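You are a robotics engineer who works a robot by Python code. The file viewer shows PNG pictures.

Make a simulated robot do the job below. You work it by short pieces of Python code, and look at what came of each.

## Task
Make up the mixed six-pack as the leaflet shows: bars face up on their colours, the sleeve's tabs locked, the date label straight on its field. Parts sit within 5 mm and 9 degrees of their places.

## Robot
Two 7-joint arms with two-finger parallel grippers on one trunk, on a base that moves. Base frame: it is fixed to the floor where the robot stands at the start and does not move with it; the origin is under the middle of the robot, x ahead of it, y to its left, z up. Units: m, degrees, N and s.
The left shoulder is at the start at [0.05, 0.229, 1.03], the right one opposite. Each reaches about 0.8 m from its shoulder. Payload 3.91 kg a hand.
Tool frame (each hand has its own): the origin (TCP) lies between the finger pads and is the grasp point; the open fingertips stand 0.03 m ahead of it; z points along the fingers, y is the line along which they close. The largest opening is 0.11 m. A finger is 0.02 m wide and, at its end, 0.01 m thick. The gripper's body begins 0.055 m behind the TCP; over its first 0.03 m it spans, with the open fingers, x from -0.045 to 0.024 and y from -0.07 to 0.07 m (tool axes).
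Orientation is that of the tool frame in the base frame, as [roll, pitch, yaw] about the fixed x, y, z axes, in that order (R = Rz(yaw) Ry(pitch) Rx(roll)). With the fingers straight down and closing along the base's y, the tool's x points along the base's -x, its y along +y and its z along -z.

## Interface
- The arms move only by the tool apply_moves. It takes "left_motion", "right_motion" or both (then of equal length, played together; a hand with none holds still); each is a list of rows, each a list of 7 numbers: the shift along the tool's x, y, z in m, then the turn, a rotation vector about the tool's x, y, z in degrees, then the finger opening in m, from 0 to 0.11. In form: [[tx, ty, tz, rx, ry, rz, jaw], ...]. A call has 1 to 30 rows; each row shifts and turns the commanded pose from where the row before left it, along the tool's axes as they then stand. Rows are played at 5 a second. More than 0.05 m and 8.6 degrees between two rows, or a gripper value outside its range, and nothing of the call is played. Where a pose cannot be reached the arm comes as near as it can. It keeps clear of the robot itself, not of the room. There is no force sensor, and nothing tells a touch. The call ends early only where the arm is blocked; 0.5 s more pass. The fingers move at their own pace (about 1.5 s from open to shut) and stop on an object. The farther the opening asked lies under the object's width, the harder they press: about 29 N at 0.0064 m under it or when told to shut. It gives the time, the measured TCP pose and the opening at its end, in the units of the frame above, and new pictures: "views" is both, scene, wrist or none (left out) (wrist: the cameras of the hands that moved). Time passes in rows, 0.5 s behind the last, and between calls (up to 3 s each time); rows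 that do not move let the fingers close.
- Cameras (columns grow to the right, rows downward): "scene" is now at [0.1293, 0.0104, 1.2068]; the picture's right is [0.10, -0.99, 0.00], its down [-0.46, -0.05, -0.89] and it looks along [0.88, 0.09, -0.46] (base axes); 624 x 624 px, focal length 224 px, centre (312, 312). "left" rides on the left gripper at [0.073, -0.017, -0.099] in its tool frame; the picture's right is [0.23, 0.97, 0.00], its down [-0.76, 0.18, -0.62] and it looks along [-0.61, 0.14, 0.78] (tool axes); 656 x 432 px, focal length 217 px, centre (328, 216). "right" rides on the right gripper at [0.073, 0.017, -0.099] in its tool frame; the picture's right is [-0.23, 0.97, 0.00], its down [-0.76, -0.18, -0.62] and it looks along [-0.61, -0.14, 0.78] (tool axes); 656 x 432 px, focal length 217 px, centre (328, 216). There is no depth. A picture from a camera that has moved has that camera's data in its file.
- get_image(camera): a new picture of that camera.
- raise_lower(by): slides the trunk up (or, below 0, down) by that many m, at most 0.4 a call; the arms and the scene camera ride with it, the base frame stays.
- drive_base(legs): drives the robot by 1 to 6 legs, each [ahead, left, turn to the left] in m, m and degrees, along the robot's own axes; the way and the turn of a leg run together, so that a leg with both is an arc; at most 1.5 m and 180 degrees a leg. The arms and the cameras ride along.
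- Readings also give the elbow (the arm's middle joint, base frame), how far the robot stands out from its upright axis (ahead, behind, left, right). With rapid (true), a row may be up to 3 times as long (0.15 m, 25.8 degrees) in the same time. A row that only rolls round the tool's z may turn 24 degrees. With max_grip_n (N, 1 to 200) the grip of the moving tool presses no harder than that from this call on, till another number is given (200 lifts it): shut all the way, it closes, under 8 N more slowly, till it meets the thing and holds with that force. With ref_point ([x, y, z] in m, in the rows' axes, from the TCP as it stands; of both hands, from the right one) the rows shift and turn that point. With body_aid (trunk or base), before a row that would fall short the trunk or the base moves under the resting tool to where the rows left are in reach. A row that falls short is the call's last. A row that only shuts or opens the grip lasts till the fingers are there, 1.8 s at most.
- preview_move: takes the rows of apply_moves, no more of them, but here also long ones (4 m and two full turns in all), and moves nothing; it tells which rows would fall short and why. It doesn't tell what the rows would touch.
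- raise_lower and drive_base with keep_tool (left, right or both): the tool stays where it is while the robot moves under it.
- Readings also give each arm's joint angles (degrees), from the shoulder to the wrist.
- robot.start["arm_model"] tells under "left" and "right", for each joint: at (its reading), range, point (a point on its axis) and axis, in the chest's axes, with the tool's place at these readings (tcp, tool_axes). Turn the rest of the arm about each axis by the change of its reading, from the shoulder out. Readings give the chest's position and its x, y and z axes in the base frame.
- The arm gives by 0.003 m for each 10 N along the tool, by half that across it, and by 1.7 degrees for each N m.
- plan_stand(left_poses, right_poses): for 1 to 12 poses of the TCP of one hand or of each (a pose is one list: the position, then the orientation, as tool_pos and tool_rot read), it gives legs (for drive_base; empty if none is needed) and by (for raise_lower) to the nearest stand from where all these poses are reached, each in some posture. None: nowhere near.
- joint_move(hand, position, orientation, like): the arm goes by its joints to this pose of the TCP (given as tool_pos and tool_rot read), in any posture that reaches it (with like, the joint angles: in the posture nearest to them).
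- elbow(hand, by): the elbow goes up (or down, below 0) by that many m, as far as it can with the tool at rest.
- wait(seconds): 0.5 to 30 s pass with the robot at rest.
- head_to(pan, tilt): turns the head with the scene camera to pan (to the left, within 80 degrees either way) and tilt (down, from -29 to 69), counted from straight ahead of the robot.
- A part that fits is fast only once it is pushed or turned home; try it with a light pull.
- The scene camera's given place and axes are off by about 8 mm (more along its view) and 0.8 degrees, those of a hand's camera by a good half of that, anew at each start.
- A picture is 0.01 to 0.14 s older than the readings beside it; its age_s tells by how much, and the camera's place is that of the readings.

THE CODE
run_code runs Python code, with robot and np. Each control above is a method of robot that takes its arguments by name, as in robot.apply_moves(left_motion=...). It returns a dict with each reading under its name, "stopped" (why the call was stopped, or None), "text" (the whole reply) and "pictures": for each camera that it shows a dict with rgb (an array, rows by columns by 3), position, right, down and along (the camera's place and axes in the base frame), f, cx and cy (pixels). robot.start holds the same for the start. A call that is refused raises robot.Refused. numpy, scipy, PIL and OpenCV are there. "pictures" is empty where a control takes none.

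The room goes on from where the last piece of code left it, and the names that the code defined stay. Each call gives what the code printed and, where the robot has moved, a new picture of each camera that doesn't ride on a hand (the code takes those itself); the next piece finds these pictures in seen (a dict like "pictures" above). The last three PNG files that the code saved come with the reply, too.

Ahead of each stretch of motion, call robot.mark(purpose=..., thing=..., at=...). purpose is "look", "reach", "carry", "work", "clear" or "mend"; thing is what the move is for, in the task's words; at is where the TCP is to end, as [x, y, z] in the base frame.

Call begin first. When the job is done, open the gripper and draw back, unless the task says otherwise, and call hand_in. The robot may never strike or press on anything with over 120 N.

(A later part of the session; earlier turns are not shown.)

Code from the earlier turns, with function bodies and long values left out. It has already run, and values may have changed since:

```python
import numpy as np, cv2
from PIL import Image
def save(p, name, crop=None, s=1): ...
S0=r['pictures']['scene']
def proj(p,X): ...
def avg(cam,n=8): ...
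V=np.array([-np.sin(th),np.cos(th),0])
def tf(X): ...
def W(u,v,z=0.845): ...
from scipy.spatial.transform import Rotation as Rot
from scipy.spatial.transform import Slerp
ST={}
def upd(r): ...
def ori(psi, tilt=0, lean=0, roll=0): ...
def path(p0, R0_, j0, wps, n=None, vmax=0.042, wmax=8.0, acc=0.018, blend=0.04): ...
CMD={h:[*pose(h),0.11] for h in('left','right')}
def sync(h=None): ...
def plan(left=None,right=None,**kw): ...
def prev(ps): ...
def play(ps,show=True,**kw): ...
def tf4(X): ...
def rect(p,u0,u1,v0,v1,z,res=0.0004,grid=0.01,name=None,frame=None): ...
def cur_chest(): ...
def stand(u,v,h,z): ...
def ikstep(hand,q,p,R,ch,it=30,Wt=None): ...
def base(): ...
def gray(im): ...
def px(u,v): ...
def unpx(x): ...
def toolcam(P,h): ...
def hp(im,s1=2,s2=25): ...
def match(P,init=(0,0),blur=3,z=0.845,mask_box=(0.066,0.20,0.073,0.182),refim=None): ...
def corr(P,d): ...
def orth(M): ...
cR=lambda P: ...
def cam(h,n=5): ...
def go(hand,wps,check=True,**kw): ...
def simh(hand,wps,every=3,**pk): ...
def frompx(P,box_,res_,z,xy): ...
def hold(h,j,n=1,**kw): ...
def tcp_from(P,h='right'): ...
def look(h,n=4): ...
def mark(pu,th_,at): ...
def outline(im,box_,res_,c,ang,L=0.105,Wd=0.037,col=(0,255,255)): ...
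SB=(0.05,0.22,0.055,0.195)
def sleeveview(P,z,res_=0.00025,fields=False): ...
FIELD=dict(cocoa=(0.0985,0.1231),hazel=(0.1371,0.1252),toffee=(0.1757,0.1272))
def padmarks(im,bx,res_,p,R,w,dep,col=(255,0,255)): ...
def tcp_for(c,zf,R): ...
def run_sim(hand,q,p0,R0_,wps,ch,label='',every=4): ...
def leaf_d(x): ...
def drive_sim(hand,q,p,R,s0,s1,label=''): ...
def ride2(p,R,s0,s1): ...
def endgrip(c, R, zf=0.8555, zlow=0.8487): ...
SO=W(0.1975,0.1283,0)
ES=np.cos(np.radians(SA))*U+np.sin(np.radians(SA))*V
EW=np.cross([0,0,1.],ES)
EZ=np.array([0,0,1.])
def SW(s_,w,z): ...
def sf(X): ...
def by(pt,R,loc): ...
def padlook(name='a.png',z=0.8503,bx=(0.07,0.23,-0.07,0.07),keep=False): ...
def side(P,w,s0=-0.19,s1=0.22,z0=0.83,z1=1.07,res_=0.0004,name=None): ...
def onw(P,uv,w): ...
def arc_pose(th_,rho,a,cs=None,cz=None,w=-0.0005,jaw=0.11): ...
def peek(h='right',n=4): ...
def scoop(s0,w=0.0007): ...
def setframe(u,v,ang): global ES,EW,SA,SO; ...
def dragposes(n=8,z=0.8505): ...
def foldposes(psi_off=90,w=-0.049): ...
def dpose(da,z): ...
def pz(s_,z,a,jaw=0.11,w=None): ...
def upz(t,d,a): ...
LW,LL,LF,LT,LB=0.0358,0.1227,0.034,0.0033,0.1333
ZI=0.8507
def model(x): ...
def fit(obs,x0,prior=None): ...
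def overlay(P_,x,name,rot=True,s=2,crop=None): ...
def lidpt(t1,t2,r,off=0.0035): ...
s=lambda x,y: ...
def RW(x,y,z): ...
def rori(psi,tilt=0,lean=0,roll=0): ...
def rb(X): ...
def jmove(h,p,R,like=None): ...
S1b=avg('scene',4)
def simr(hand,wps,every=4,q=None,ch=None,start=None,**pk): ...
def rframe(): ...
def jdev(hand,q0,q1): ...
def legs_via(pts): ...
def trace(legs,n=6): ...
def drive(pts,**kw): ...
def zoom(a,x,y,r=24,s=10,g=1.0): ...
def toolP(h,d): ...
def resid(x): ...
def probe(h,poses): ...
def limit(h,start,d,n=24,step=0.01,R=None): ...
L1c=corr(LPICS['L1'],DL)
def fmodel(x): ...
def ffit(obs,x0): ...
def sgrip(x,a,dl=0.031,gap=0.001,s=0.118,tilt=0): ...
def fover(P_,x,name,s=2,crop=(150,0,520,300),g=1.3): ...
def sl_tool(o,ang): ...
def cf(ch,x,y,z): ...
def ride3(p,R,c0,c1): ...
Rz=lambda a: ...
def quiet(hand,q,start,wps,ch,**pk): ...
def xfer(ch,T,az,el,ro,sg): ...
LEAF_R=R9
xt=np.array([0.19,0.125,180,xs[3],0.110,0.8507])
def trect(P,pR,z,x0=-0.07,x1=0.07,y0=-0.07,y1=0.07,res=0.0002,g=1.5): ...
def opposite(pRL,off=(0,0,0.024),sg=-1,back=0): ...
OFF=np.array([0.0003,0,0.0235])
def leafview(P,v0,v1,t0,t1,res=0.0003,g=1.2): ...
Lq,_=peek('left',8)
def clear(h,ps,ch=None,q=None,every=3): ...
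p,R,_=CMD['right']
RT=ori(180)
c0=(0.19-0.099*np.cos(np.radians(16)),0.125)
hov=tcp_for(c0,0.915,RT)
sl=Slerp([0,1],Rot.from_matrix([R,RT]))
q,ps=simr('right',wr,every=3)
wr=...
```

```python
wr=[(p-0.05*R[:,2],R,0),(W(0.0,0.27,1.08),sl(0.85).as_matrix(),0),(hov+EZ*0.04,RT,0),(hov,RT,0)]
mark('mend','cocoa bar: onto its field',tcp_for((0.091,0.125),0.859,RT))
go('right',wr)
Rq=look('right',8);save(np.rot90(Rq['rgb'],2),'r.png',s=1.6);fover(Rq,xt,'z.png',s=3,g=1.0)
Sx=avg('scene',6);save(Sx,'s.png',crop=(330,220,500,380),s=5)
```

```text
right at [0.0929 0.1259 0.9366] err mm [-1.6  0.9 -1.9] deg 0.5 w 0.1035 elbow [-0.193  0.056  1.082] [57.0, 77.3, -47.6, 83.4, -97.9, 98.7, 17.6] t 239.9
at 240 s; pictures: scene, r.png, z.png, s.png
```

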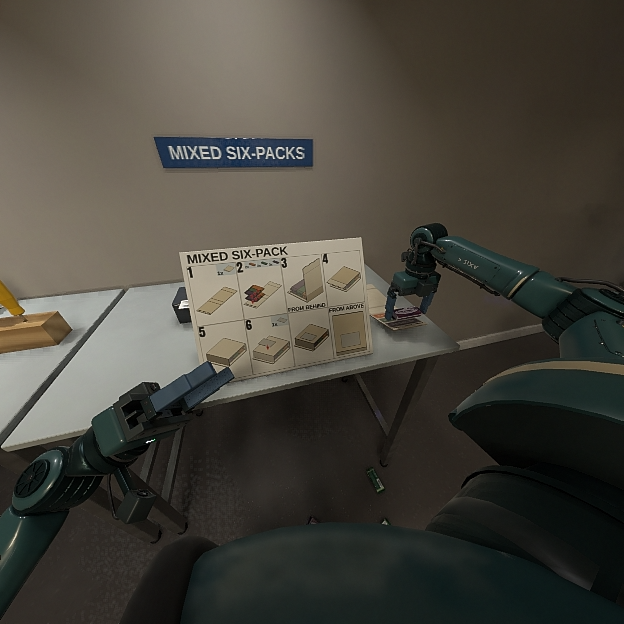

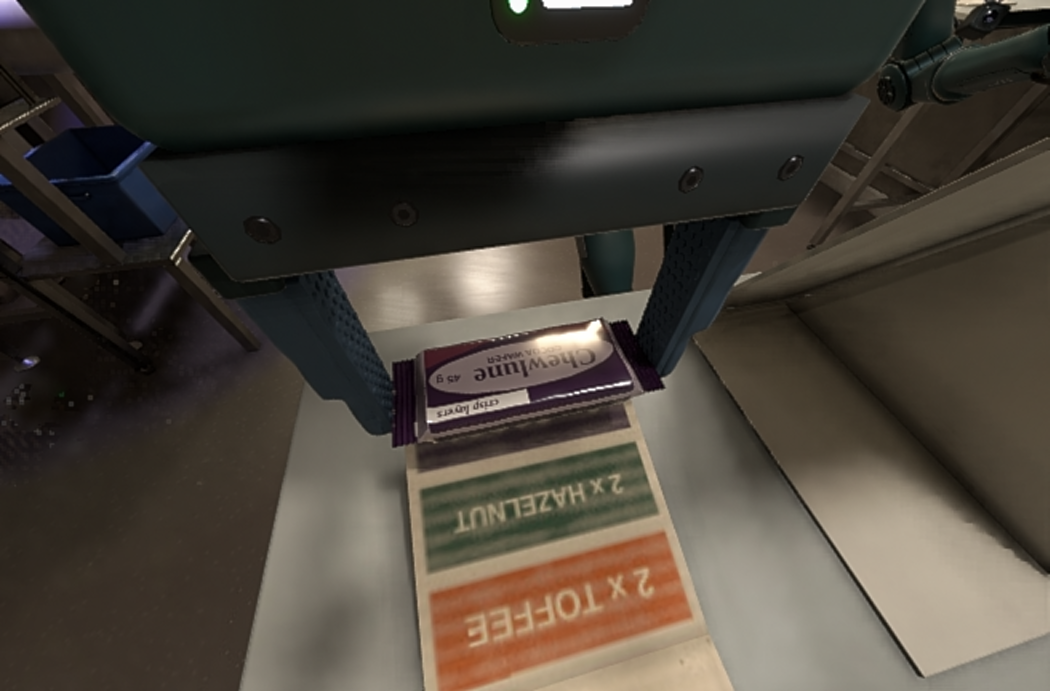

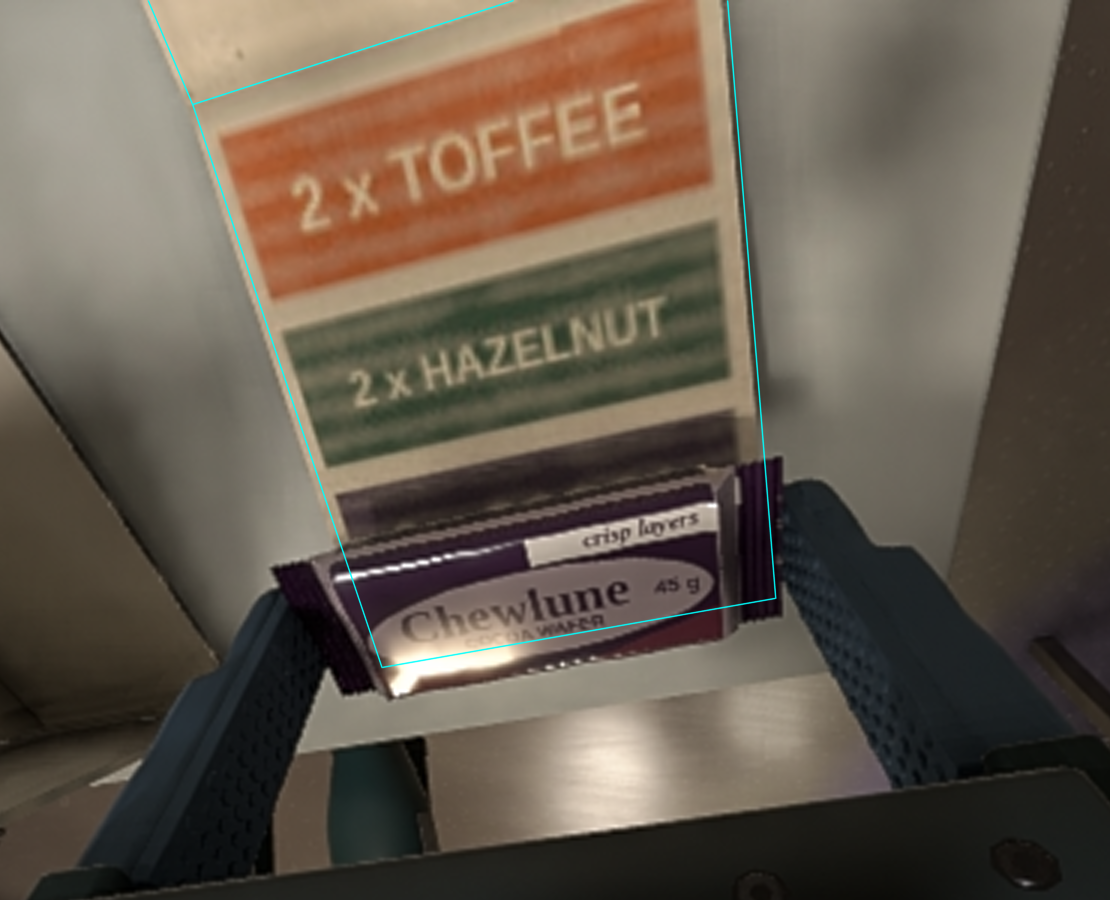

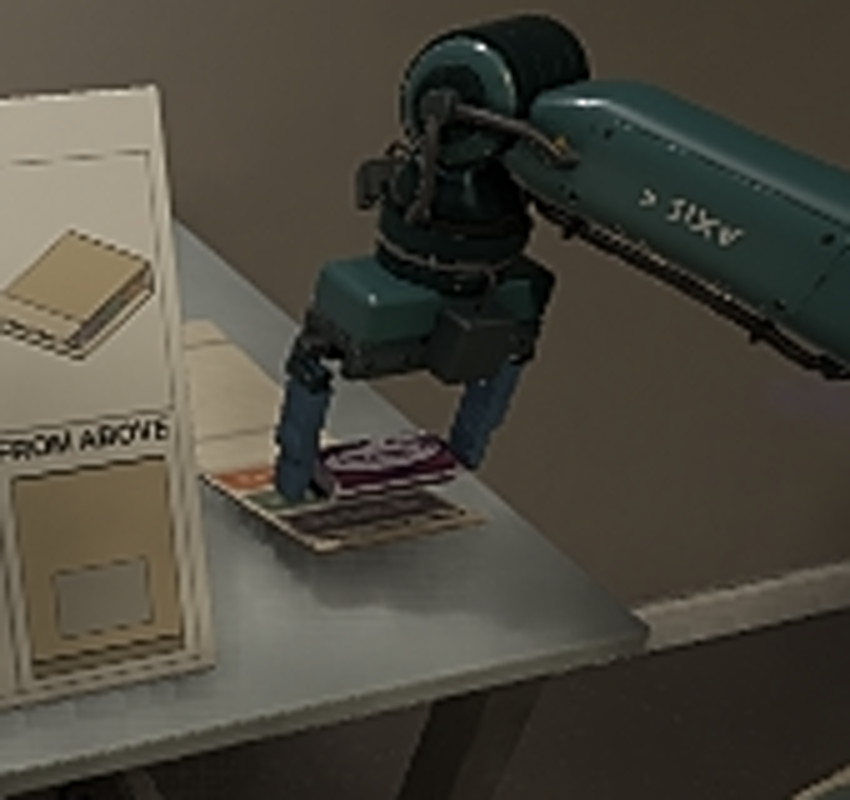

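```python
setframe(0.19,0.125,0)
print(FIELD,SB)
wr=[(tcp_for((0.0957,0.125),0.892,RT),RT,0,0.015),(tcp_for((0.092,0.125),0.875,RT),RT,0,0.012),(tcp_for((0.091,0.125),0.8612,RT),RT,0,0.008)]
go('right',wr,blend=0.005)
Rq,pRR=peek('right',8)
def baseview(P,z=None,s0=-0.15,s1=0.03,res=0.0002,bars=(),g=1.2):
    z=ZI if z is None else z;Q=dict(P);Q['rgb']=np.clip(P['rgb']*g,0,255);bx=(s0,s1,-0.075,0.075)
    im=rect(Q,*bx,z,res=res,grid=0.01,frame=(SO,ES,EW))
    outline(im,bx,res,(-LB/2,0),90,0.110,LB,col=(255,255,0))
    for s_ in(-0.099,-0.0605,-0.0218): outline(im,bx,res,(s_,0),90,0.1035,0.0367)
    return im
save(baseview(Rq),'z.png');print(sf(pRR[0]+pRR[1]@OFF))
```

```text
{'cocoa': (0.0985, 0.1231), 'hazel': (0.1371, 0.1252), 'toffee': (0.1757, 0.1272)} (0.05, 0.22, 0.055, 0.195)
right at [0.0903 0.124  0.8854] err mm [-0.4 -1.   0.7] deg 0.33 w 0.1035 elbow [-0.201  0.053  1.077] [51.0, 77.5, -50.0, 83.0, -97.9, 91.0, 17.4] t 241.3
[-0.0994 -0.      0.8614]
at 241 s; pictures: scene, z.png
```

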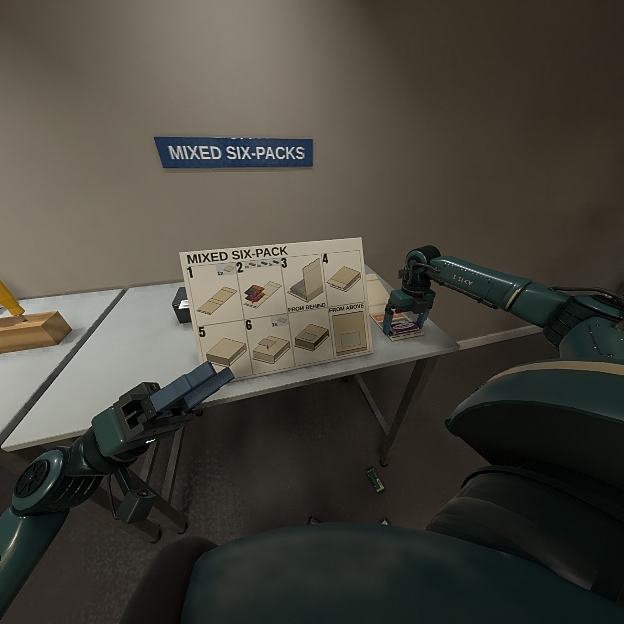

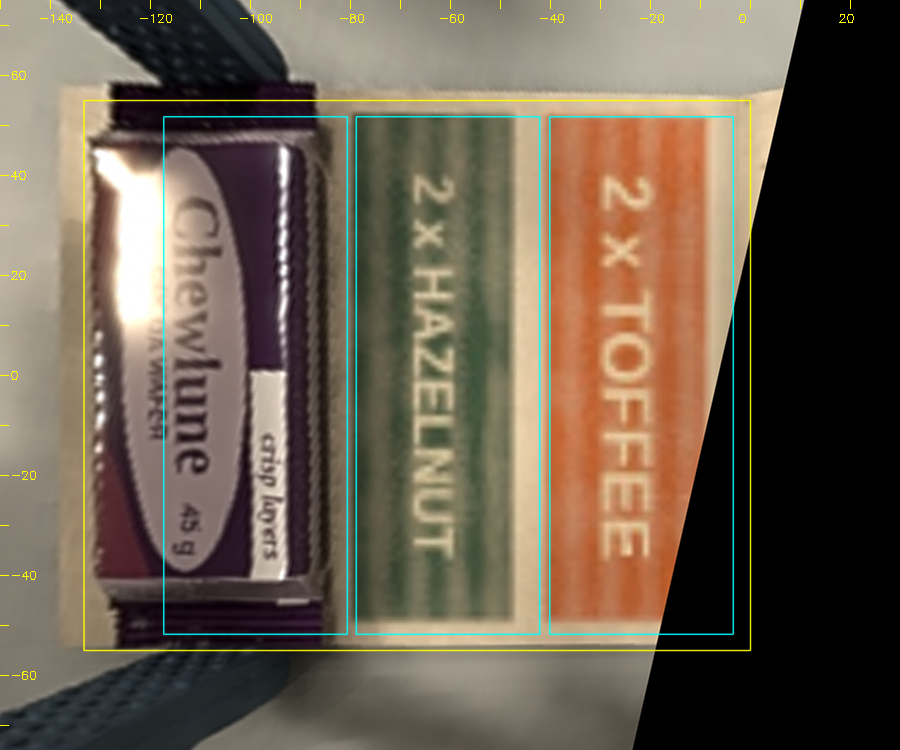

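```python
p,R,_=CMD['right']
go('right',[(p+ES*-0.001+EW*0.001-EZ*0.0028,R,0,0.006)])
hold('right',0.11)
mark('clear','cocoa bar',CMD['right'][0]+EZ*0.06)
p,R,_=CMD['right'];go('right',[(p+EZ*0.02,R,0.11,0.015),(p+EZ*0.06,R,0.11)])
Rq=look('right',8);save(np.vstack([baseview(Rq),baseview(Rq,z=ZI+0.0077)]),'z.png')
Sx=avg('scene',6);save(Sx,'s.png',crop=(330,220,500,380),s=5)
```

```text
right at [0.0897 0.125  0.8823] err mm [-0.  -1.   0.4] deg 0.32 w 0.1035 elbow [-0.201  0.051  1.075] [50.7, 77.6, -50.1, 83.3, -97.9, 90.6, 17.6] t 242.0
right at [0.0897 0.125  0.8821] err mm [-0.  -1.   0.2] deg 0.24 w 0.1098 elbow [-0.202  0.053  1.072] [50.6, 77.6, -50.1, 83.3, -97.7, 90.4, 17.6] t 242.5
right at [0.089  0.1258 0.9416] err mm [-0.7 -0.2 -0.3] deg 0.32 w 0.1099 elbow [-0.198  0.054  1.084] [56.9, 77.7, -46.8, 84.2, -97.8, 100.1, 18.0] t 243.8
at 244 s; pictures: scene, z.png, s.png
```

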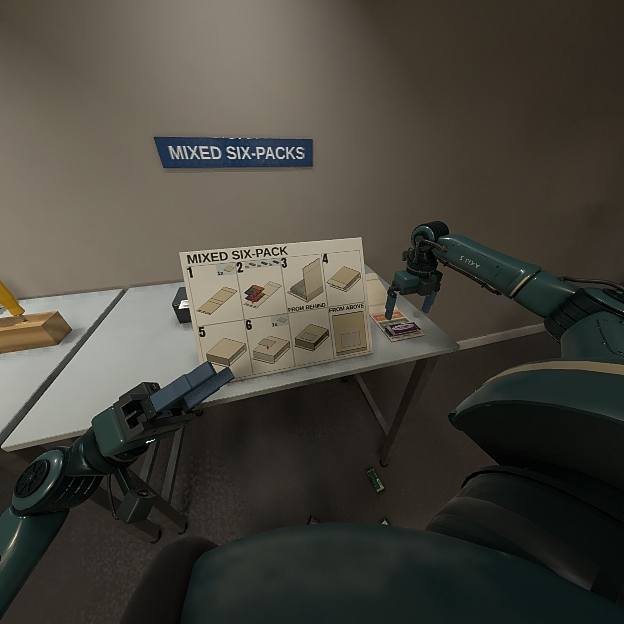

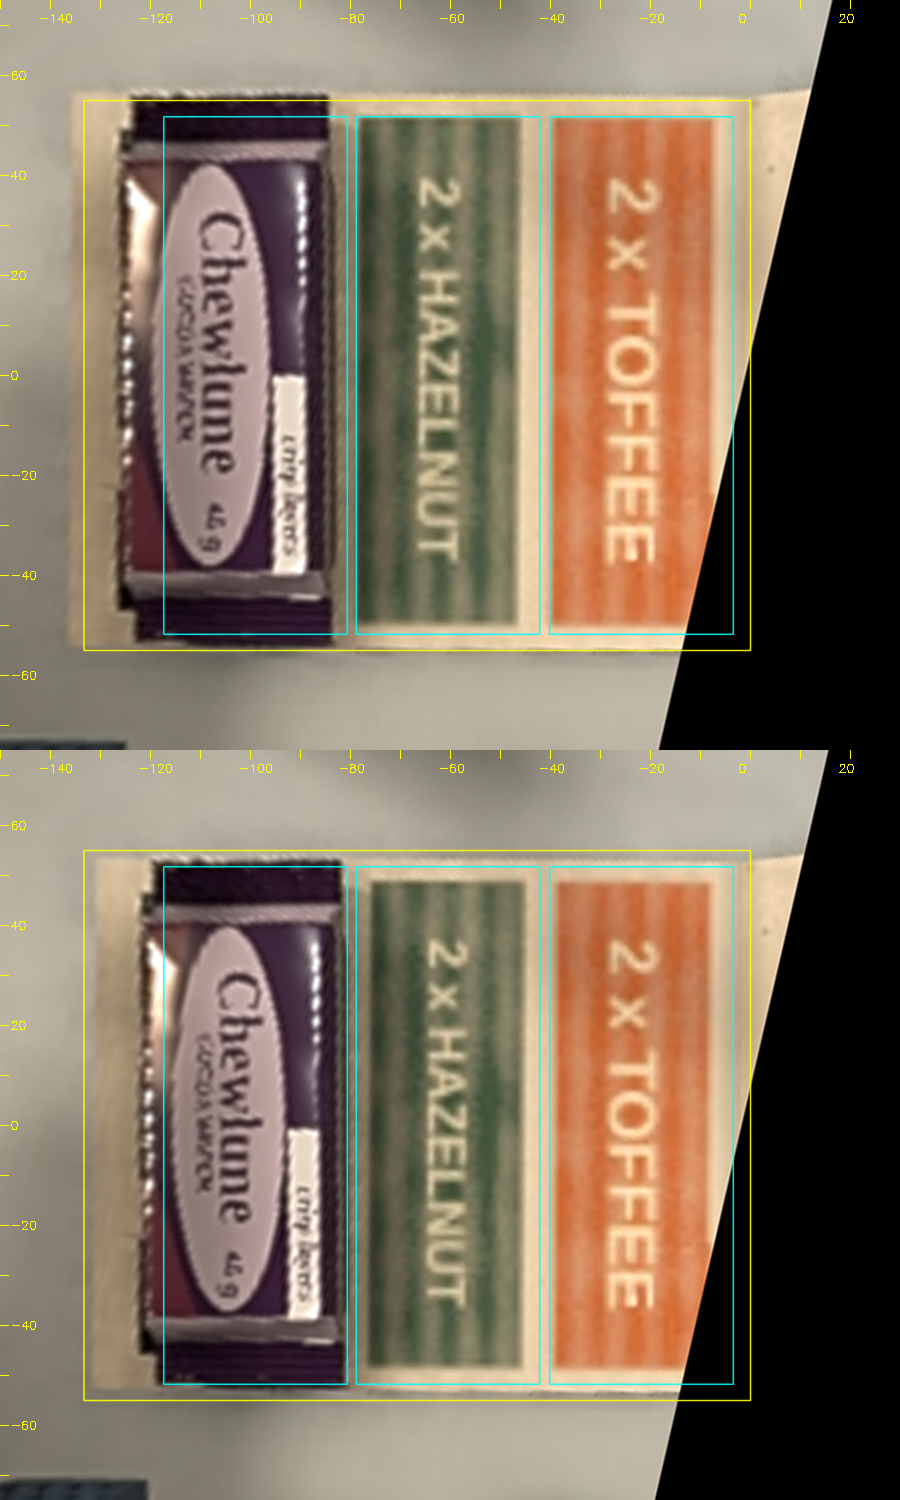

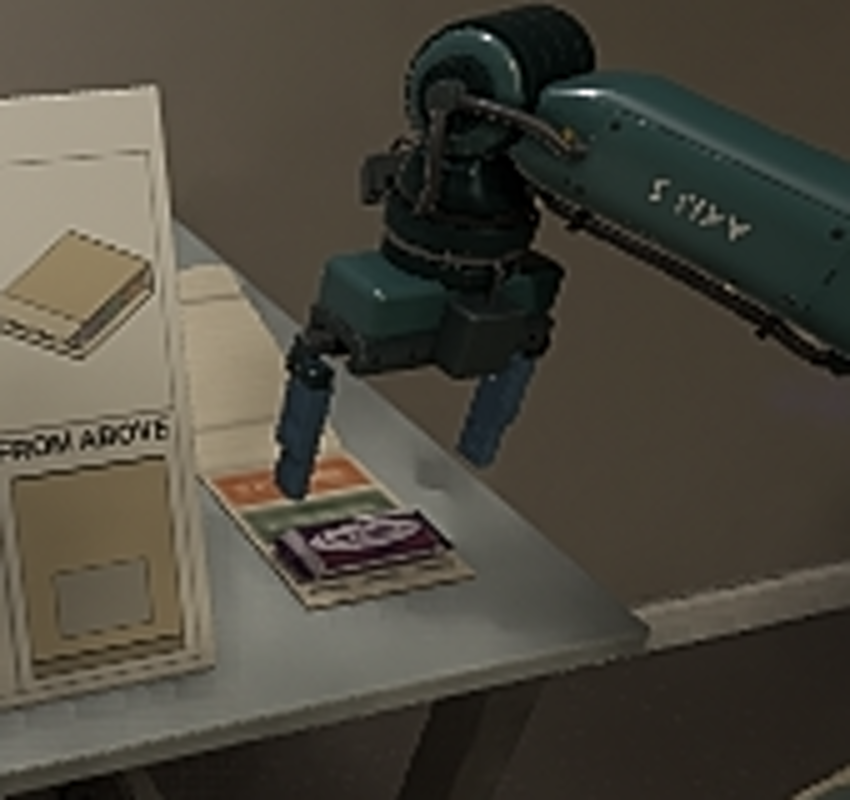

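```python
setframe(0.1883,0.1258,0)
Q=dict(L1c);rect(Q,-0.5,0.05,0.05,0.52,0.008,res=0.0005,grid=0.02,name='map.png')
cB=np.array([-0.108,0.437]);aB=46
NB=(-0.46,0.60,28);chB=stand(*NB,1.115);chN=cur_chest()
lowp,lowR=ride3(W(*cB,0.46),ori(aB+180),chB,chN);print(rb(lowp),tf(lowp))
p,R,_=CMD['right'];sl=Slerp([0,1],Rot.from_matrix([R,lowR]))
for m1,m2 in(((-0.13,0.16,0.97),(-0.15,0.2,0.75)),((-0.14,0.25,0.97),(-0.15,0.27,0.75)),((-0.14,0.05,0.97),(-0.15,0.1,0.75))):
    wr=[(W(*m1),sl(0.3).as_matrix(),0.11),(W(*m2),sl(0.7).as_matrix(),0.075),(lowp,lowR,0.075)]
    q,ps=simr('right',wr,every=4,blend=0.08);clear('right',ps)
    hv=W(0.0893,0.1258,0.925);wu=[(W(-0.15,m2[1]+0.1,0.75),ori(aB+190),0),(W(-0.14,m1[1]+0.1,0.98),ori(250),0),(hv+EZ*0.04,ori(270),0),(hv,ori(270),0)]
    q2,ps=simr('right',wu,every=5,q=q,ch=chB,start=(W(*cB,0.46),ori(aB+180),0),blend=0.08);clear('right',ps,chB,q)
```

```text
[ 0.231 -0.312  0.46 ] [-0.147  0.294  0.46 ]
0 [ 0.407 -0.526 -0.17 ] [ 55.  81. -47.  88. -95.  99.  19.] e 0.0000 elb [ 0.11 -0.53 -0.03] dq 4
4 [ 0.271 -0.466 -0.154] [ 52. 112. -54. 123. -79.  83.  22.] e 0.0000 elb [-0.02 -0.52  0.07] dq 8
8 [ 0.213 -0.423 -0.246] [ 49. 116. -74. 137. -94.  63.  24.] e 0.0000 elb [-0.04 -0.52  0.08] dq 8
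12 [ 0.212 -0.387 -0.402] [  38.   92.  -91.  127. -126.   49.   39.] e 0.0000 elb [ 0.05 -0.54 -0.01] dq 7
16 [ 0.225 -0.34  -0.555] [  31.   65.  -96.  101. -141.   42.   47.] e 0.0000 elb [ 0.13 -0.5  -0.13] dq 8
20 [ 0.234 -0.309 -0.655] [  27.   46.  -98.   76. -141.   34.   44.] e 0.0000 elb [ 0.15 -0.44 -0.21] dq 3
maxerr 0.0000 limmargin 7 rows 21
leaflet 0.057 table 0.044 max u 0.171
0 [ 0.229 -0.314 -0.641] [  27.   49.  -98.   80. -142.   35.   45.] e 0.0000 elb [ 0.15 -0.45 -0.2 ] dq 5
5 [ 0.167 -0.376 -0.462] [  32.   86.  -99.  122. -144.   42.   38.] e 0.0000 elb [ 0.07 -0.54 -0.04] dq 8
10 [ 0.129 -0.427 -0.268] [  28.  131.  -81.  144. -103.   36.  -11.] e 0.0000 elb [-0.04 -0.48  0.17] dq 14
15 [ 0.161 -0.512 -0.139] [ 47. 140. -65. 127. -67.  67. -58.] e 0.0000 elb [-0.11 -0.44  0.16] dq 7
20 [ 0.261 -0.675 -0.159] [ 38. 110. -53.  80. -72.  80. -88.] e 0.0000 elb [ 0.   -0.53  0.08] dq 8
22 [ 0.262 -0.677 -0.19 ] [ 37. 108. -57.  79. -72.  75. -89.] e 0.0000 elb [ 0.01 -0.53  0.07] dq 2
maxerr 0.0040 limmargin 0 rows 23
leaflet 0.034 table 0.047 max u 0.179
0 [ 0.41  -0.521 -0.17 ] [ 56.  80. -47.  89. -96.  99.  20.] e 0.0000 elb [ 0.11 -0.53 -0.03] dq 4
4 [ 0.296 -0.415 -0.155] [ 52. 101. -49. 126. -82.  89.  36.] e 0.0000 elb [ 0.02 -0.54  0.04] dq 9
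8 [ 0.229 -0.346 -0.219] [ 41. 104. -54. 141. -90.  75.  41.] e 0.0234 elb [ 0.02 -0.53  0.05] dq 9
12 [ 0.227 -0.33  -0.383] [  22.   85.  -69.  133. -129.   61.   48.] e 0.0000 elb [ 0.07 -0.54 -0.04] dq 7
16 [ 0.231 -0.317 -0.547] [  16.   62.  -76.  103. -142.   50.   42.] e 0.0000 elb [ 0.1  -0.49 -0.15] dq 9
20 [ 0.234 -0.309 -0.655] [  15.   46.  -79.   76. -142.   39.   33.] e 0.0000 elb [ 0.11 -0.44 -0.22] dq 3
maxerr 0.0234 limmargin 1 rows 21
leaflet 0.043 table 0.045 max u 0.172
0 [ 0.231 -0.311 -0.64 ] [  15.   49.  -79.   80. -143.   40.   34.] e 0.0000 elb [ 0.11 -0.45 -0.21] dq 5
5 [ 0.186 -0.337 -0.451] [  16.   81.  -77.  126. -143.   52.   38.] e 0.0000 elb [ 0.07 -0.53 -0.06] dq 8
10 [ 0.165 -0.36  -0.25 ] [-11. 137. -44. 144. -89.  21.  -0.] e 0.0363 elb [ 0.1  -0.45  0.21] dq 81
15 [ 0.192 -0.456 -0.139] [ 75. 125. -70. 135. -78.  89. -37.] e 0.0000 elb [-0.11 -0.49  0.05] dq 9
20 [ 0.254 -0.651 -0.149] [ 72. 108. -71.  87. -85.  92. -80.] e 0.0000 elb [-0.02 -0.53  0.03] dq 11
23 [ 0.262 -0.677 -0.19 ] [ 70. 104. -77.  79. -84.  85. -86.] e 0.0000 elb [-0.   -0.53  0.02] dq 2
maxerr 0.0409 limmargin 0 rows 24
leaflet 0.034 table 0.047 max u 0.179
0 [ 0.406 -0.533 -0.17 ] [ 55.  81. -47.  87. -95.  99.  18.] e 0.0000 elb [ 0.11 -0.53 -0.02] dq 4
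4 [ 0.25  -0.542 -0.153] [ 52. 117. -60. 112. -76.  80.   6.] e 0.0000 elb [-0.04 -0.51  0.09] dq 9
8 [ 0.181 -0.525 -0.237] [ 54. 125. -82. 123. -84.  61.  -3.] e 0.0000 elb [-0.08 -0.49  0.1 ] dq 6
12 [ 0.188 -0.476 -0.392] [  49.  103. -102.  118. -111.   40.   15.] e 0.0000 elb [ 0.01 -0.54  0.03] dq 8
16 [ 0.212 -0.39  -0.53 ] [  42.   73. -109.  103. -137.   35.   45.] e 0.0000 elb [ 0.12 -0.52 -0.09] dq 8
20 [ 0.233 -0.315 -0.646] [  34.   47. -109.   78. -141.   31.   51.] e 0.0000 elb [ 0.17 -0.44 -0.19] dq 5
21 [ 0.234 -0.309 -0.655] [  33.   45. -109.   76. -140.   31.   51.] e 0.0000 elb [ 0.17 -0.43 -0.2 ] dq 3
maxerr 0.0000 limmargin 16 rows 22
leaflet 0.064 table 0.045 max u 0.171
0 [ 0.228 -0.317 -0.643] [  33.   48. -109.   79. -142.   31.   51.] e 0.0000 elb [ 0.17 -0.45 -0.19] dq 4
5 [ 0.152 -0.415 -0.494] [  40.   85. -113.  113. -146.   32.   38.] e 0.0000 elb [ 0.07 -0.54 -0.04] dq 8
10 [ 0.086 -0.504 -0.329] [ 26. 124. -96. 127. -99.  21. -24.] e 0.0000 elb [-0.02 -0.5   0.14] dq 17
15 [ 0.09  -0.556 -0.155] [ 76. 144. -81. 122. -80.  84. -64.] e 0.0000 elb [-0.18 -0.43  0.06] dq 5
20 [ 0.241 -0.662 -0.148] [ 70. 109. -71.  85. -83.  91. -83.] e 0.0000 elb [-0.03 -0.53  0.04] dq 9
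23 [ 0.262 -0.677 -0.19 ] [ 68. 104. -75.  79. -84.  85. -87.] e 0.0000 elb [-0.   -0.53  0.03] dq 2
maxerr 0.0000 limmargin 0 rows 24
leaflet 0.034 table 0.046 max u 0.179
at 244 s; pictures: map.png
```

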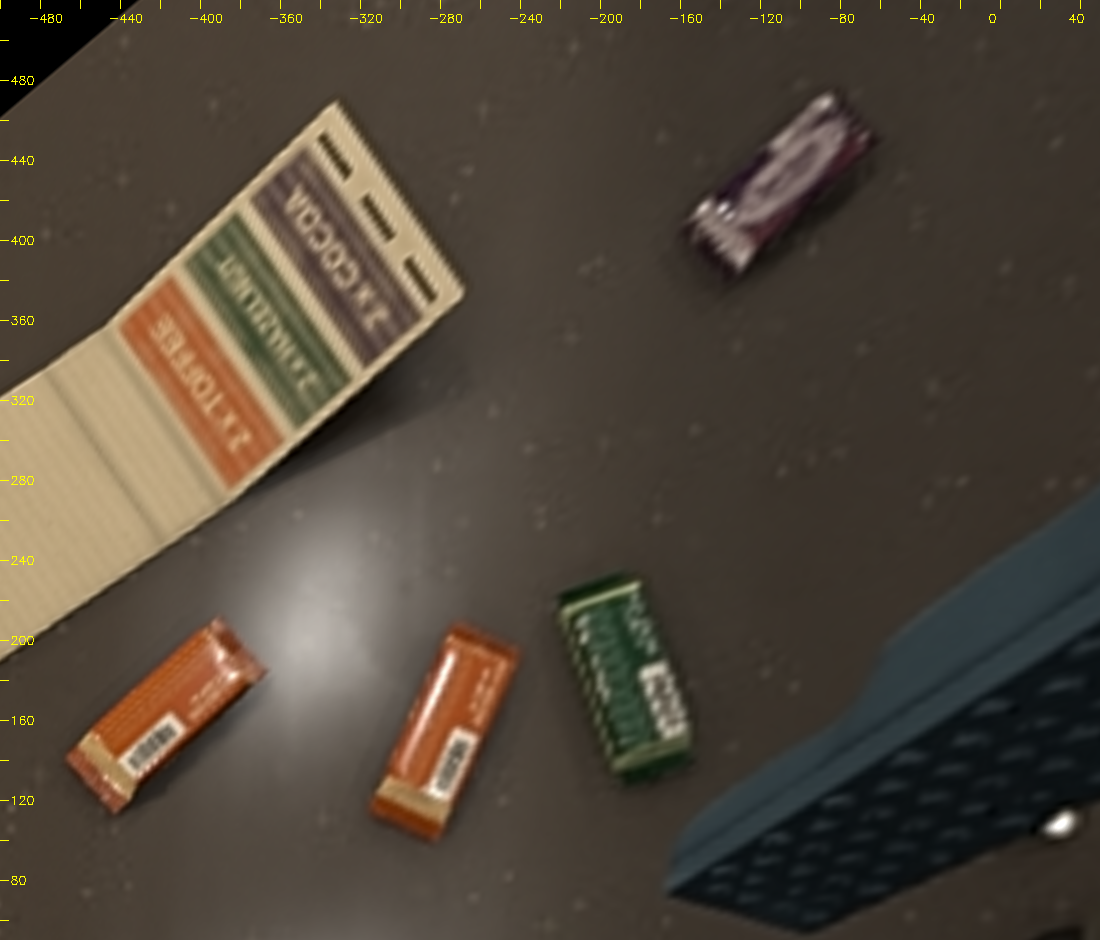

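```python
cB=np.array([-0.109,0.427]);aB=47;NB=(-0.458,0.592,28);chB=stand(*NB,1.115)
lowp,lowR=ride3(W(*cB,0.47),ori(aB+180),chB,cur_chest());p,R,_=CMD['right'];sl=Slerp([0,1],Rot.from_matrix([R,lowR]))
wr=[(W(-0.155,0.06,0.98),sl(0.3).as_matrix(),0.11),(W(-0.165,0.11,0.75),sl(0.7).as_matrix(),0.075),(lowp,lowR,0.075)]
q,ps=simr('right',wr,every=0,blend=0.08);clear('right',ps)
ps=plan(right=wr,blend=0.08)
if 'every row' in prev(ps)['text']:
    mark('mend','fallen cocoa bar',W(*cB,0.032));play(ps)
    drive([NB])
    r=upd(robot.raise_lower(by=-0.332));sync();print(r['stopped'],'short' in r['text'],ST['chest position'],rb(np.array(ST['right_elbow'])),rb(np.array(ST['left_elbow'])))
    Rq=look('right',6);bx=(cB[0]-0.08,cB[0]+0.08,cB[1]-0.07,cB[1]+0.07);Q=dict(Rq);Q['rgb']=np.clip(Rq['rgb']*1.8,0,255)
    im=rect(Q,*bx,0.0077,res=0.0002);outline(im,bx,0.0002,cB,aB,0.1035);save(im,'z.png');print(tf4(CMD['right'][0]))
```

```text
maxerr 0.0000 limmargin 16 rows 22
leaflet 0.063 table 0.057 max u 0.170
every row is in reach
right at [-0.1521  0.2907  0.4686] err mm [-1.4 -1.6 -1.7] deg 0.6 w 0.0755 elbow [-0.171  0.155  0.926] [35.8, 46.1, -112.8, 78.9, -141.9, 31.2, 53.7] t 248.5
None (array([-0.46,  0.59]), 27.8) t 249.9 [0.407, 0.295, 0.443, 0.509]
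None False [-0.0194, 0.3519, 0.783] [ 0.178 -0.445  0.594] [0.159 0.37  0.531]
[-0.112   0.4187  0.1384]
at 255 s; pictures: scene, z.png
```

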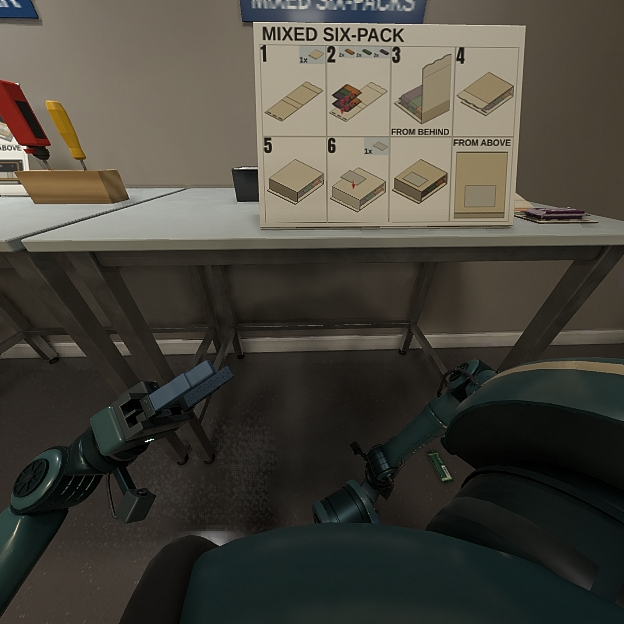

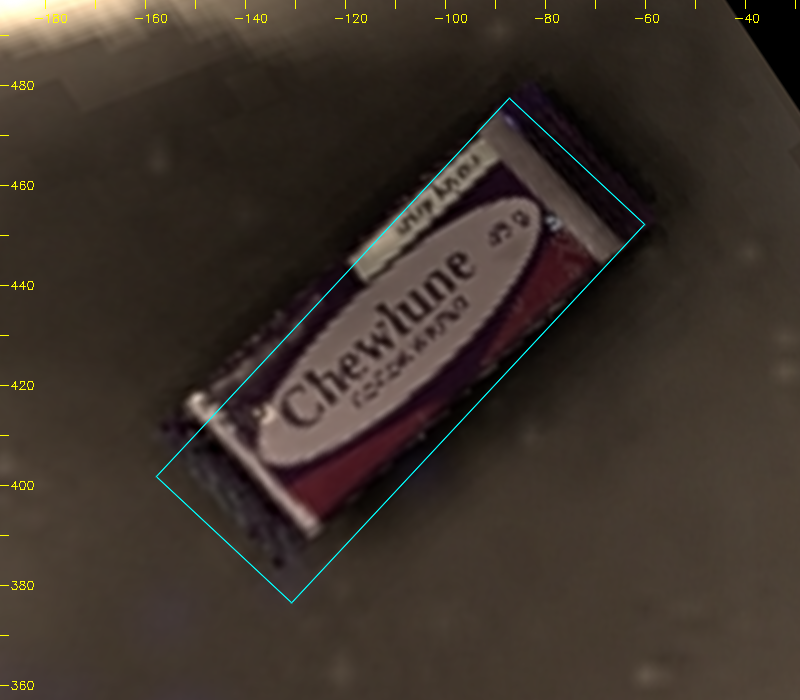

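```python
cB=np.array([-0.1075,0.432]);aB=43;RB=ori(aB+180)
wr=[(W(*cB,0.07),RB,0.06),(W(*cB,0.0325),RB,0.06,0.015)]
ps=plan(right=wr)
if 'every row' in prev(ps)['text']:
    play(ps);hold('right',0.0,max_grip_n=10)
    p,R,_=CMD['right'];go('right',[(p+EZ*0.05,R,0),(RW(0.22,-0.36,0.16),R,0)])
    Rq,pRR=peek('right',6)
    im,bx=trect(Rq,pRR,0.0245,y0=-0.035,y1=0.035,g=2.5);outline(im,bx,0.0002,(0,0),0,0.1035);save(im,'z.png')
    st=(CMD['right'][0]+EZ*0.332,CMD['right'][1],0);c1=(cur_chest()[0]+EZ*0.332,cur_chest()[1]);hv=W(0.0893,0.1258,0.925)
    for m1,m2 in(((-0.16,0.10,0.74),(-0.15,0.08,0.99)),((-0.16,0.05,0.74),(-0.15,0.02,0.99)),((-0.15,0.16,0.74),(-0.14,0.12,0.99))):
        wu=[(W(*m1),ori(190),0),(W(*m2),ori(140),0),(hv+EZ*0.04,ori(90),0),(hv,ori(90),0)]
        q,me,mm,md,n,pts=quiet('right',ST['right_joint angles'],st,wu,c1,blend=0.08);print(m1,q.round(0),round(me,4),round(mm),round(md),n,end=' ');clear('right',path(*st,wu,blend=0.08),c1)
```

```text
every row is in reach
right at [-0.1076  0.4334  0.0327] err mm [-0.1  1.4  0.2] deg 0.14 w 0.0605 elbow [-0.16   0.376  0.511] [25.3, 21.8, -114.4, 32.8, -101.3, 14.7, 20.0] t 256.1
right at [-0.1086  0.4326  0.032 ] err mm [-1.1  0.6 -0.5] deg 0.1 w 0.0365 elbow [-0.16   0.376  0.511] [25.3, 21.9, -114.6, 33.2, -102.2, 14.6, 21.0] t 258.6
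right at [-0.0978  0.3779  0.1577] err mm [-0.6  2.5 -2.3] deg 0.1 w 0.0365 elbow [-0.091  0.254  0.626] [39.7, 53.2, -117.5, 82.9, -141.6, 26.8, 56.3] t 260.3
(-0.16, 0.1, 0.74) [-33. 140. -54.  81.  10.  49.  48.] 0.0385 0 106 25 leaflet 0.076 table 0.035 max u 0.179
(-0.16, 0.05, 0.74) [-16. 130. -47.  81. -22.  51.  69.] 0.0 1 28 26 leaflet 0.076 table 0.035 max u 0.179
(-0.15, 0.16, 0.74) [ 65. 104. -72.  81. -83.  84.  96.] 0.0 0 42 24 leaflet 0.076 table 0.028 max u 0.179
at 260 s; pictures: scene, z.png
```

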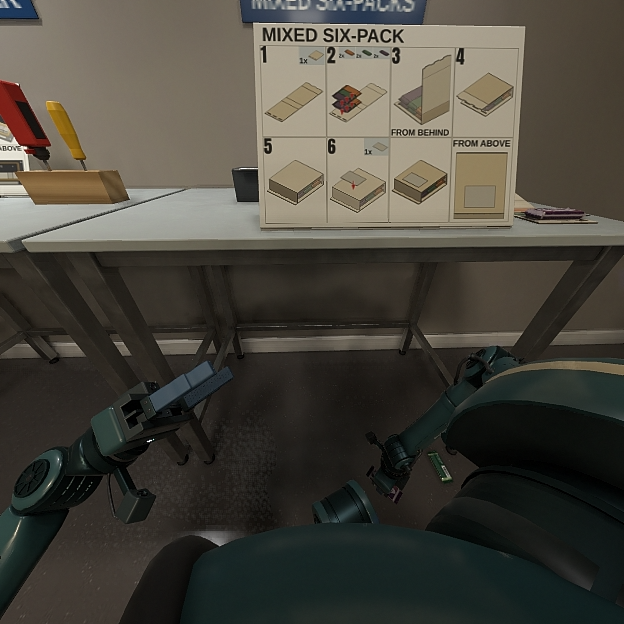

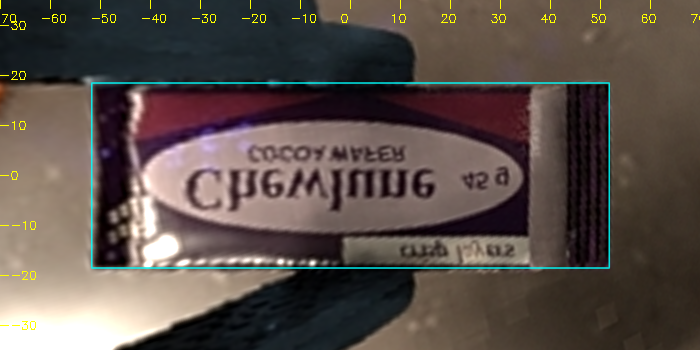

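```python
OFF=np.array([0,0,0.0245])
mark('mend','cocoa bar: onto its field',tcp_for((0.088,0.1265),0.874,ori(90)))
drive([(-0.515,0.515,5)])
r=upd(robot.raise_lower(by=0.332));sync();print(r['stopped'],'short' in r['text'],ST['chest position'])
hv=tcp_for((0.088,0.1265),0.898,ori(90))
for m1,m2 in(((-0.17,0.13,0.74),(-0.15,0.12,0.99)),((-0.17,0.20,0.74),(-0.15,0.18,0.99)),((-0.17,0.07,0.74),(-0.15,0.05,0.99))):
    wu=[(W(*m1),ori(170),0),(W(*m2),ori(125),0),(hv+EZ*0.04,ori(90),0),(hv,ori(90),0)]
    q,me,mm,md,n,pts=quiet('right',ST['right_joint angles'],CMD['right'],wu,cur_chest(),blend=0.08);print(m1,q.round(0),round(me,4),round(mm),round(md),n,end=' ');clear('right',path(*CMD['right'],wu,blend=0.08))
```

```text
None (array([-0.517,  0.509]), 5.2) t 261.9 [0.407, 0.295, 0.443, 0.535]
None False [-0.0597, 0.2672, 1.1122]
(-0.17, 0.13, 0.74) [ 89.  49. -87.  55. -92.  91. 101.] 0.0 15 13 22 leaflet 0.085 table 0.044 max u 0.178
(-0.17, 0.2, 0.74) [ 89.  49. -87.  55. -92.  91. 101.] 0.0 16 14 22 leaflet 0.085 table 0.044 max u 0.178
(-0.17, 0.07, 0.74) [ 88.  49. -86.  55. -92.  91. 101.] 0.0 15 12 22 leaflet 0.085 table 0.044 max u 0.178
at 266 s; pictures: scene
```

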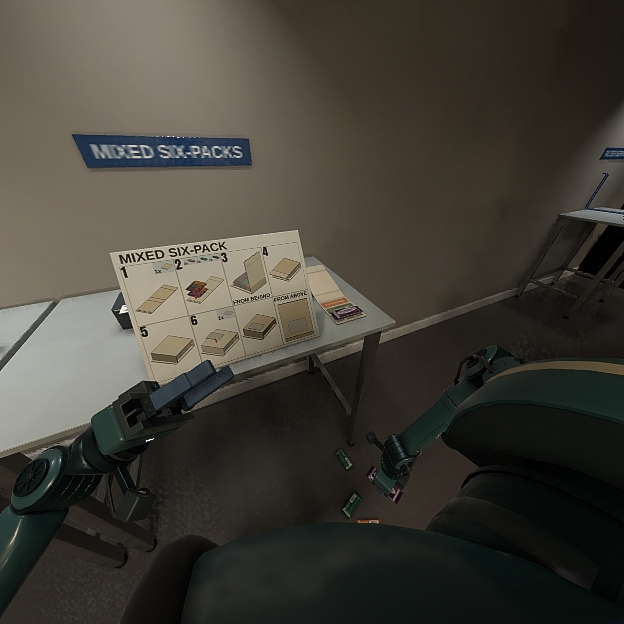

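```python
wu=[(W(-0.17,0.17,0.74),ori(170),0),(W(-0.15,0.15,0.99),ori(125),0),(hv+EZ*0.04,ori(90),0),(hv,ori(90),0)]
ps=plan(right=wu,blend=0.08)
if 'every row' in prev(ps)['text']:
    play(ps)
    Rq=look('right',8);print(sf(CMD['right'][0]+CMD['right'][1]@OFF))
    save(np.hstack([baseview(Rq,res=0.00025),baseview(Rq,z=ZI+0.0077,res=0.00025)]),'z.png')
    im,bx=trect(Rq,CMD['right'][:2],0.0245,y0=-0.035,y1=0.035,g=1.5);outline(im,bx,0.0002,(0,0),0,0.1035);save(im,'z2.png')
```

```text
every row is in reach
right at [0.0869 0.1255 0.9221] err mm [-1.1 -1.  -0.4] deg 0.37 w 0.0365 elbow [-0.208  0.088  1.107] [87.1, 49.3, -85.2, 55.5, -92.8, 91.1, 101.0] t 271.4
[-1.011e-01 -4.000e-04  8.982e-01]
at 271 s; pictures: scene, z.png, z2.png
```

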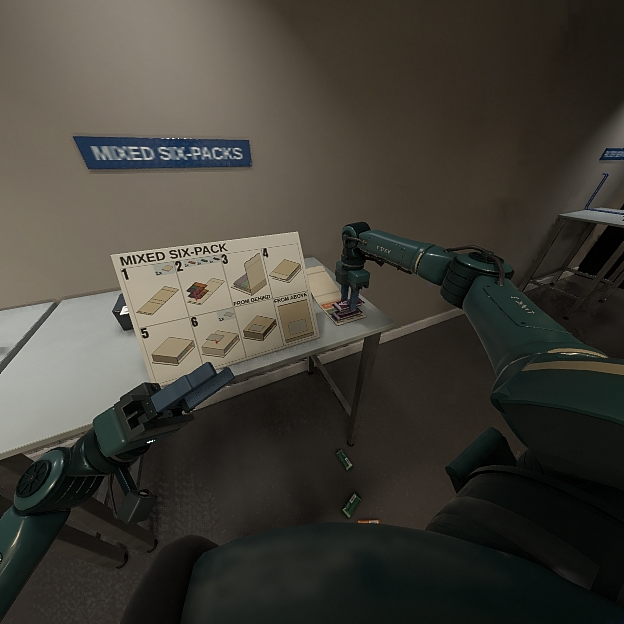

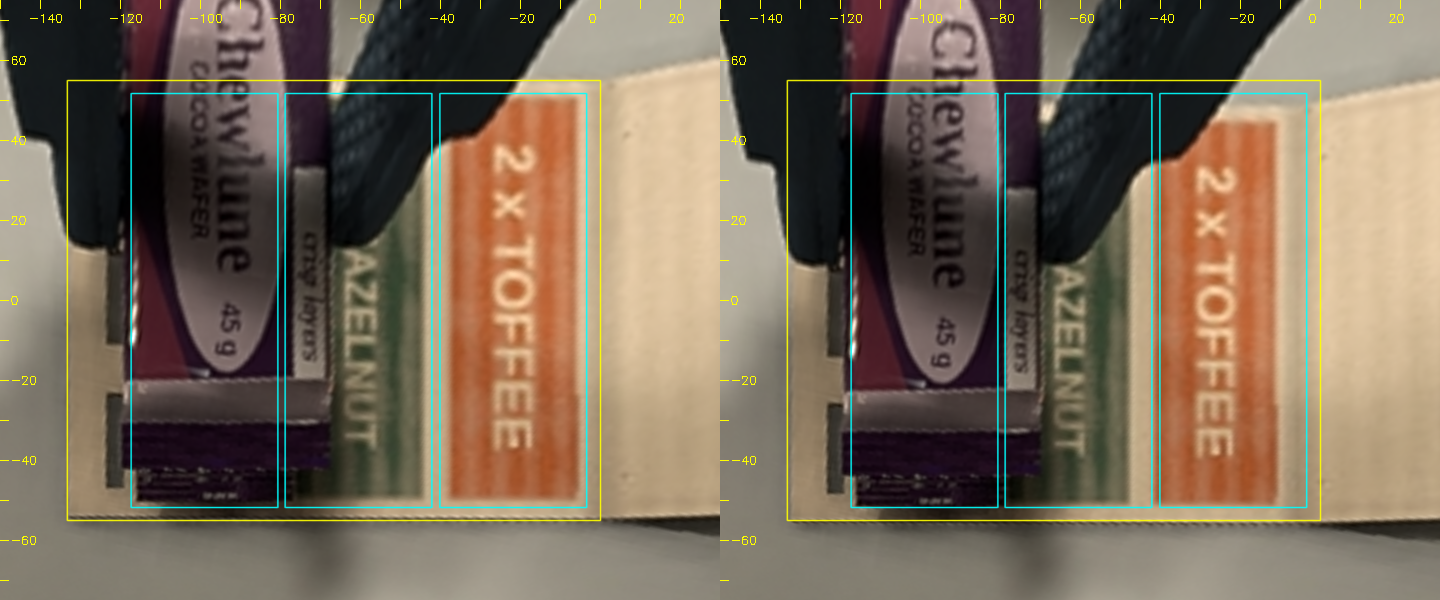

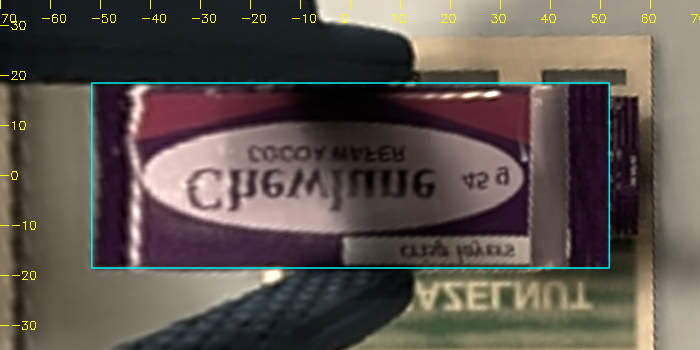

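```python
R=ori(90);tgt=SW(-0.0984,0.0003,0.8742)-R@OFF
go('right',[(tgt+EZ*0.008,R,0,0.015),(tgt,R,0,0.006)],blend=0.004)
Rq,pRR=peek('right',4);print(sf(pRR[0]+pRR[1]@OFF))
hold('right',0.055)
mark('clear','cocoa bar',tgt+EZ*0.07)
go('right',[(tgt+EZ*0.02,R,0.055,0.02),(tgt+EZ*0.07,R,0.07)])
Rq=look('right',8);save(np.hstack([baseview(Rq,res=0.00025),baseview(Rq,z=ZI+0.023,res=0.00025)]),'z.png')
```

```text
right at [0.0915 0.1275 0.9003] err mm [1.6 1.4 1.6] deg 0.42 w 0.0365 elbow [-0.21   0.092  1.098] [84.8, 48.4, -85.4, 54.0, -93.1, 88.4, 101.0] t 272.5
[-9.780e-02  8.000e-04  8.755e-01]
right at [0.0901 0.1267 0.898 ] err mm [ 0.2  0.6 -0.7] deg 0.41 w 0.0555 elbow [-0.206  0.091  1.096] [84.7, 48.4, -85.4, 54.0, -93.1, 88.3, 101.0] t 273.0
right at [0.0919 0.1251 0.9682] err mm [ 2.  -1.  -0.5] deg 0.58 w 0.0699 elbow [-0.205  0.096  1.127] [91.8, 47.6, -84.1, 52.3, -93.1, 96.7, 100.1] t 274.3
at 274 s; pictures: scene, z.png
```

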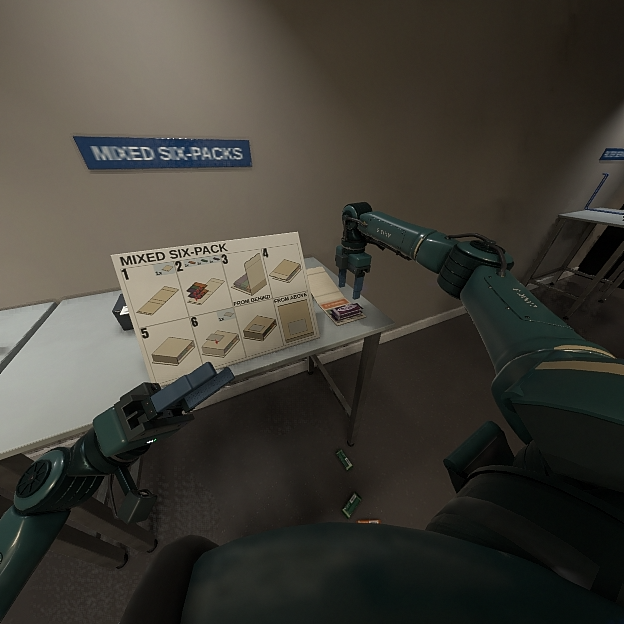

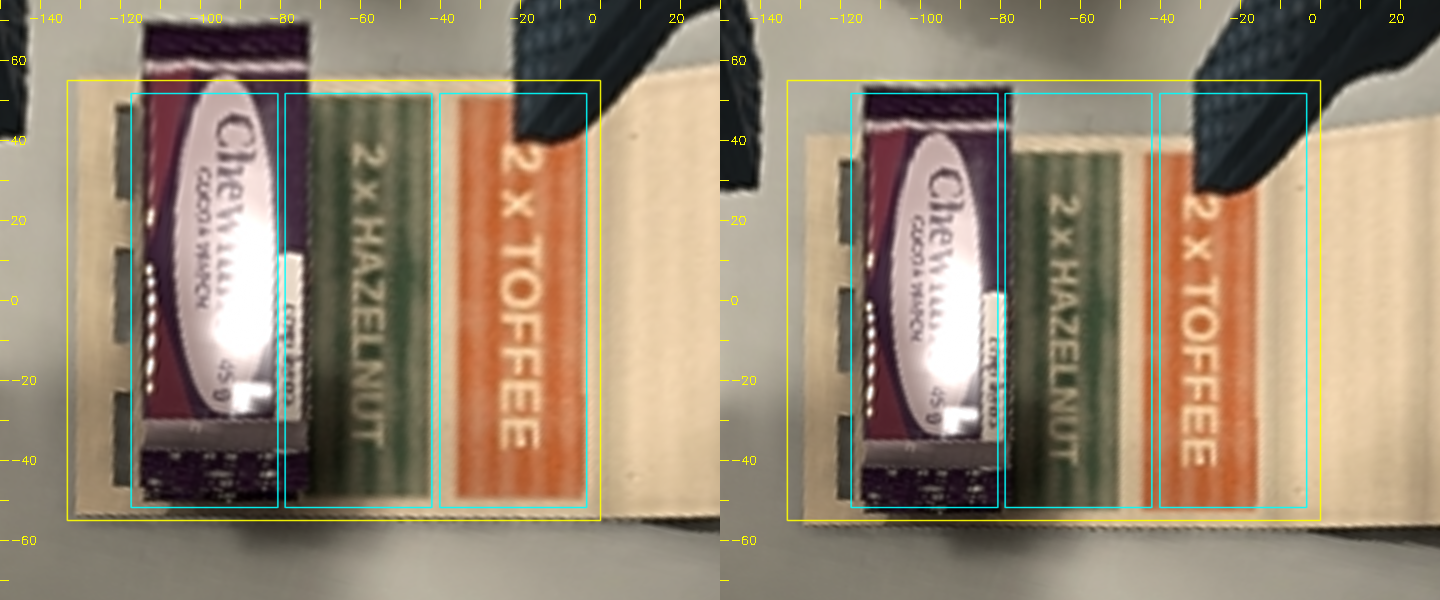

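```python
def marks(P,pts,name,s=1.6,g=1.6,rot=False):
    im=cv2.resize(np.clip(np.asarray(P['rgb'])*g,0,255).astype(np.uint8),None,fx=s,fy=s,interpolation=cv2.INTER_CUBIC)
    for lab,X in pts:
        if (X-P['position'])@P['along']>0.02:
            x,y=(proj(P,X)*s).astype(int)
            if abs(x)<5000 and abs(y)<5000: cv2.circle(im,(int(x),int(y)),2,(0,255,255),-1);cv2.putText(im,lab,(int(x)+3,int(y)-3),0,0.35,(0,255,255),1)
    Image.fromarray(im).save(name)
G_=[('%.1f,%.1f'%(u,v),W(u,v,0)) for u in np.arange(-1.5,0.1,0.25) for v in np.arange(-1.25,0.01,0.25)]
marks(LEAF_R,G_,'a.png',s=2);marks(S1b,G_,'b.png');marks(S0,G_,'c.png')
```

```text
at 274 s; pictures: a.png, b.png, c.png
```

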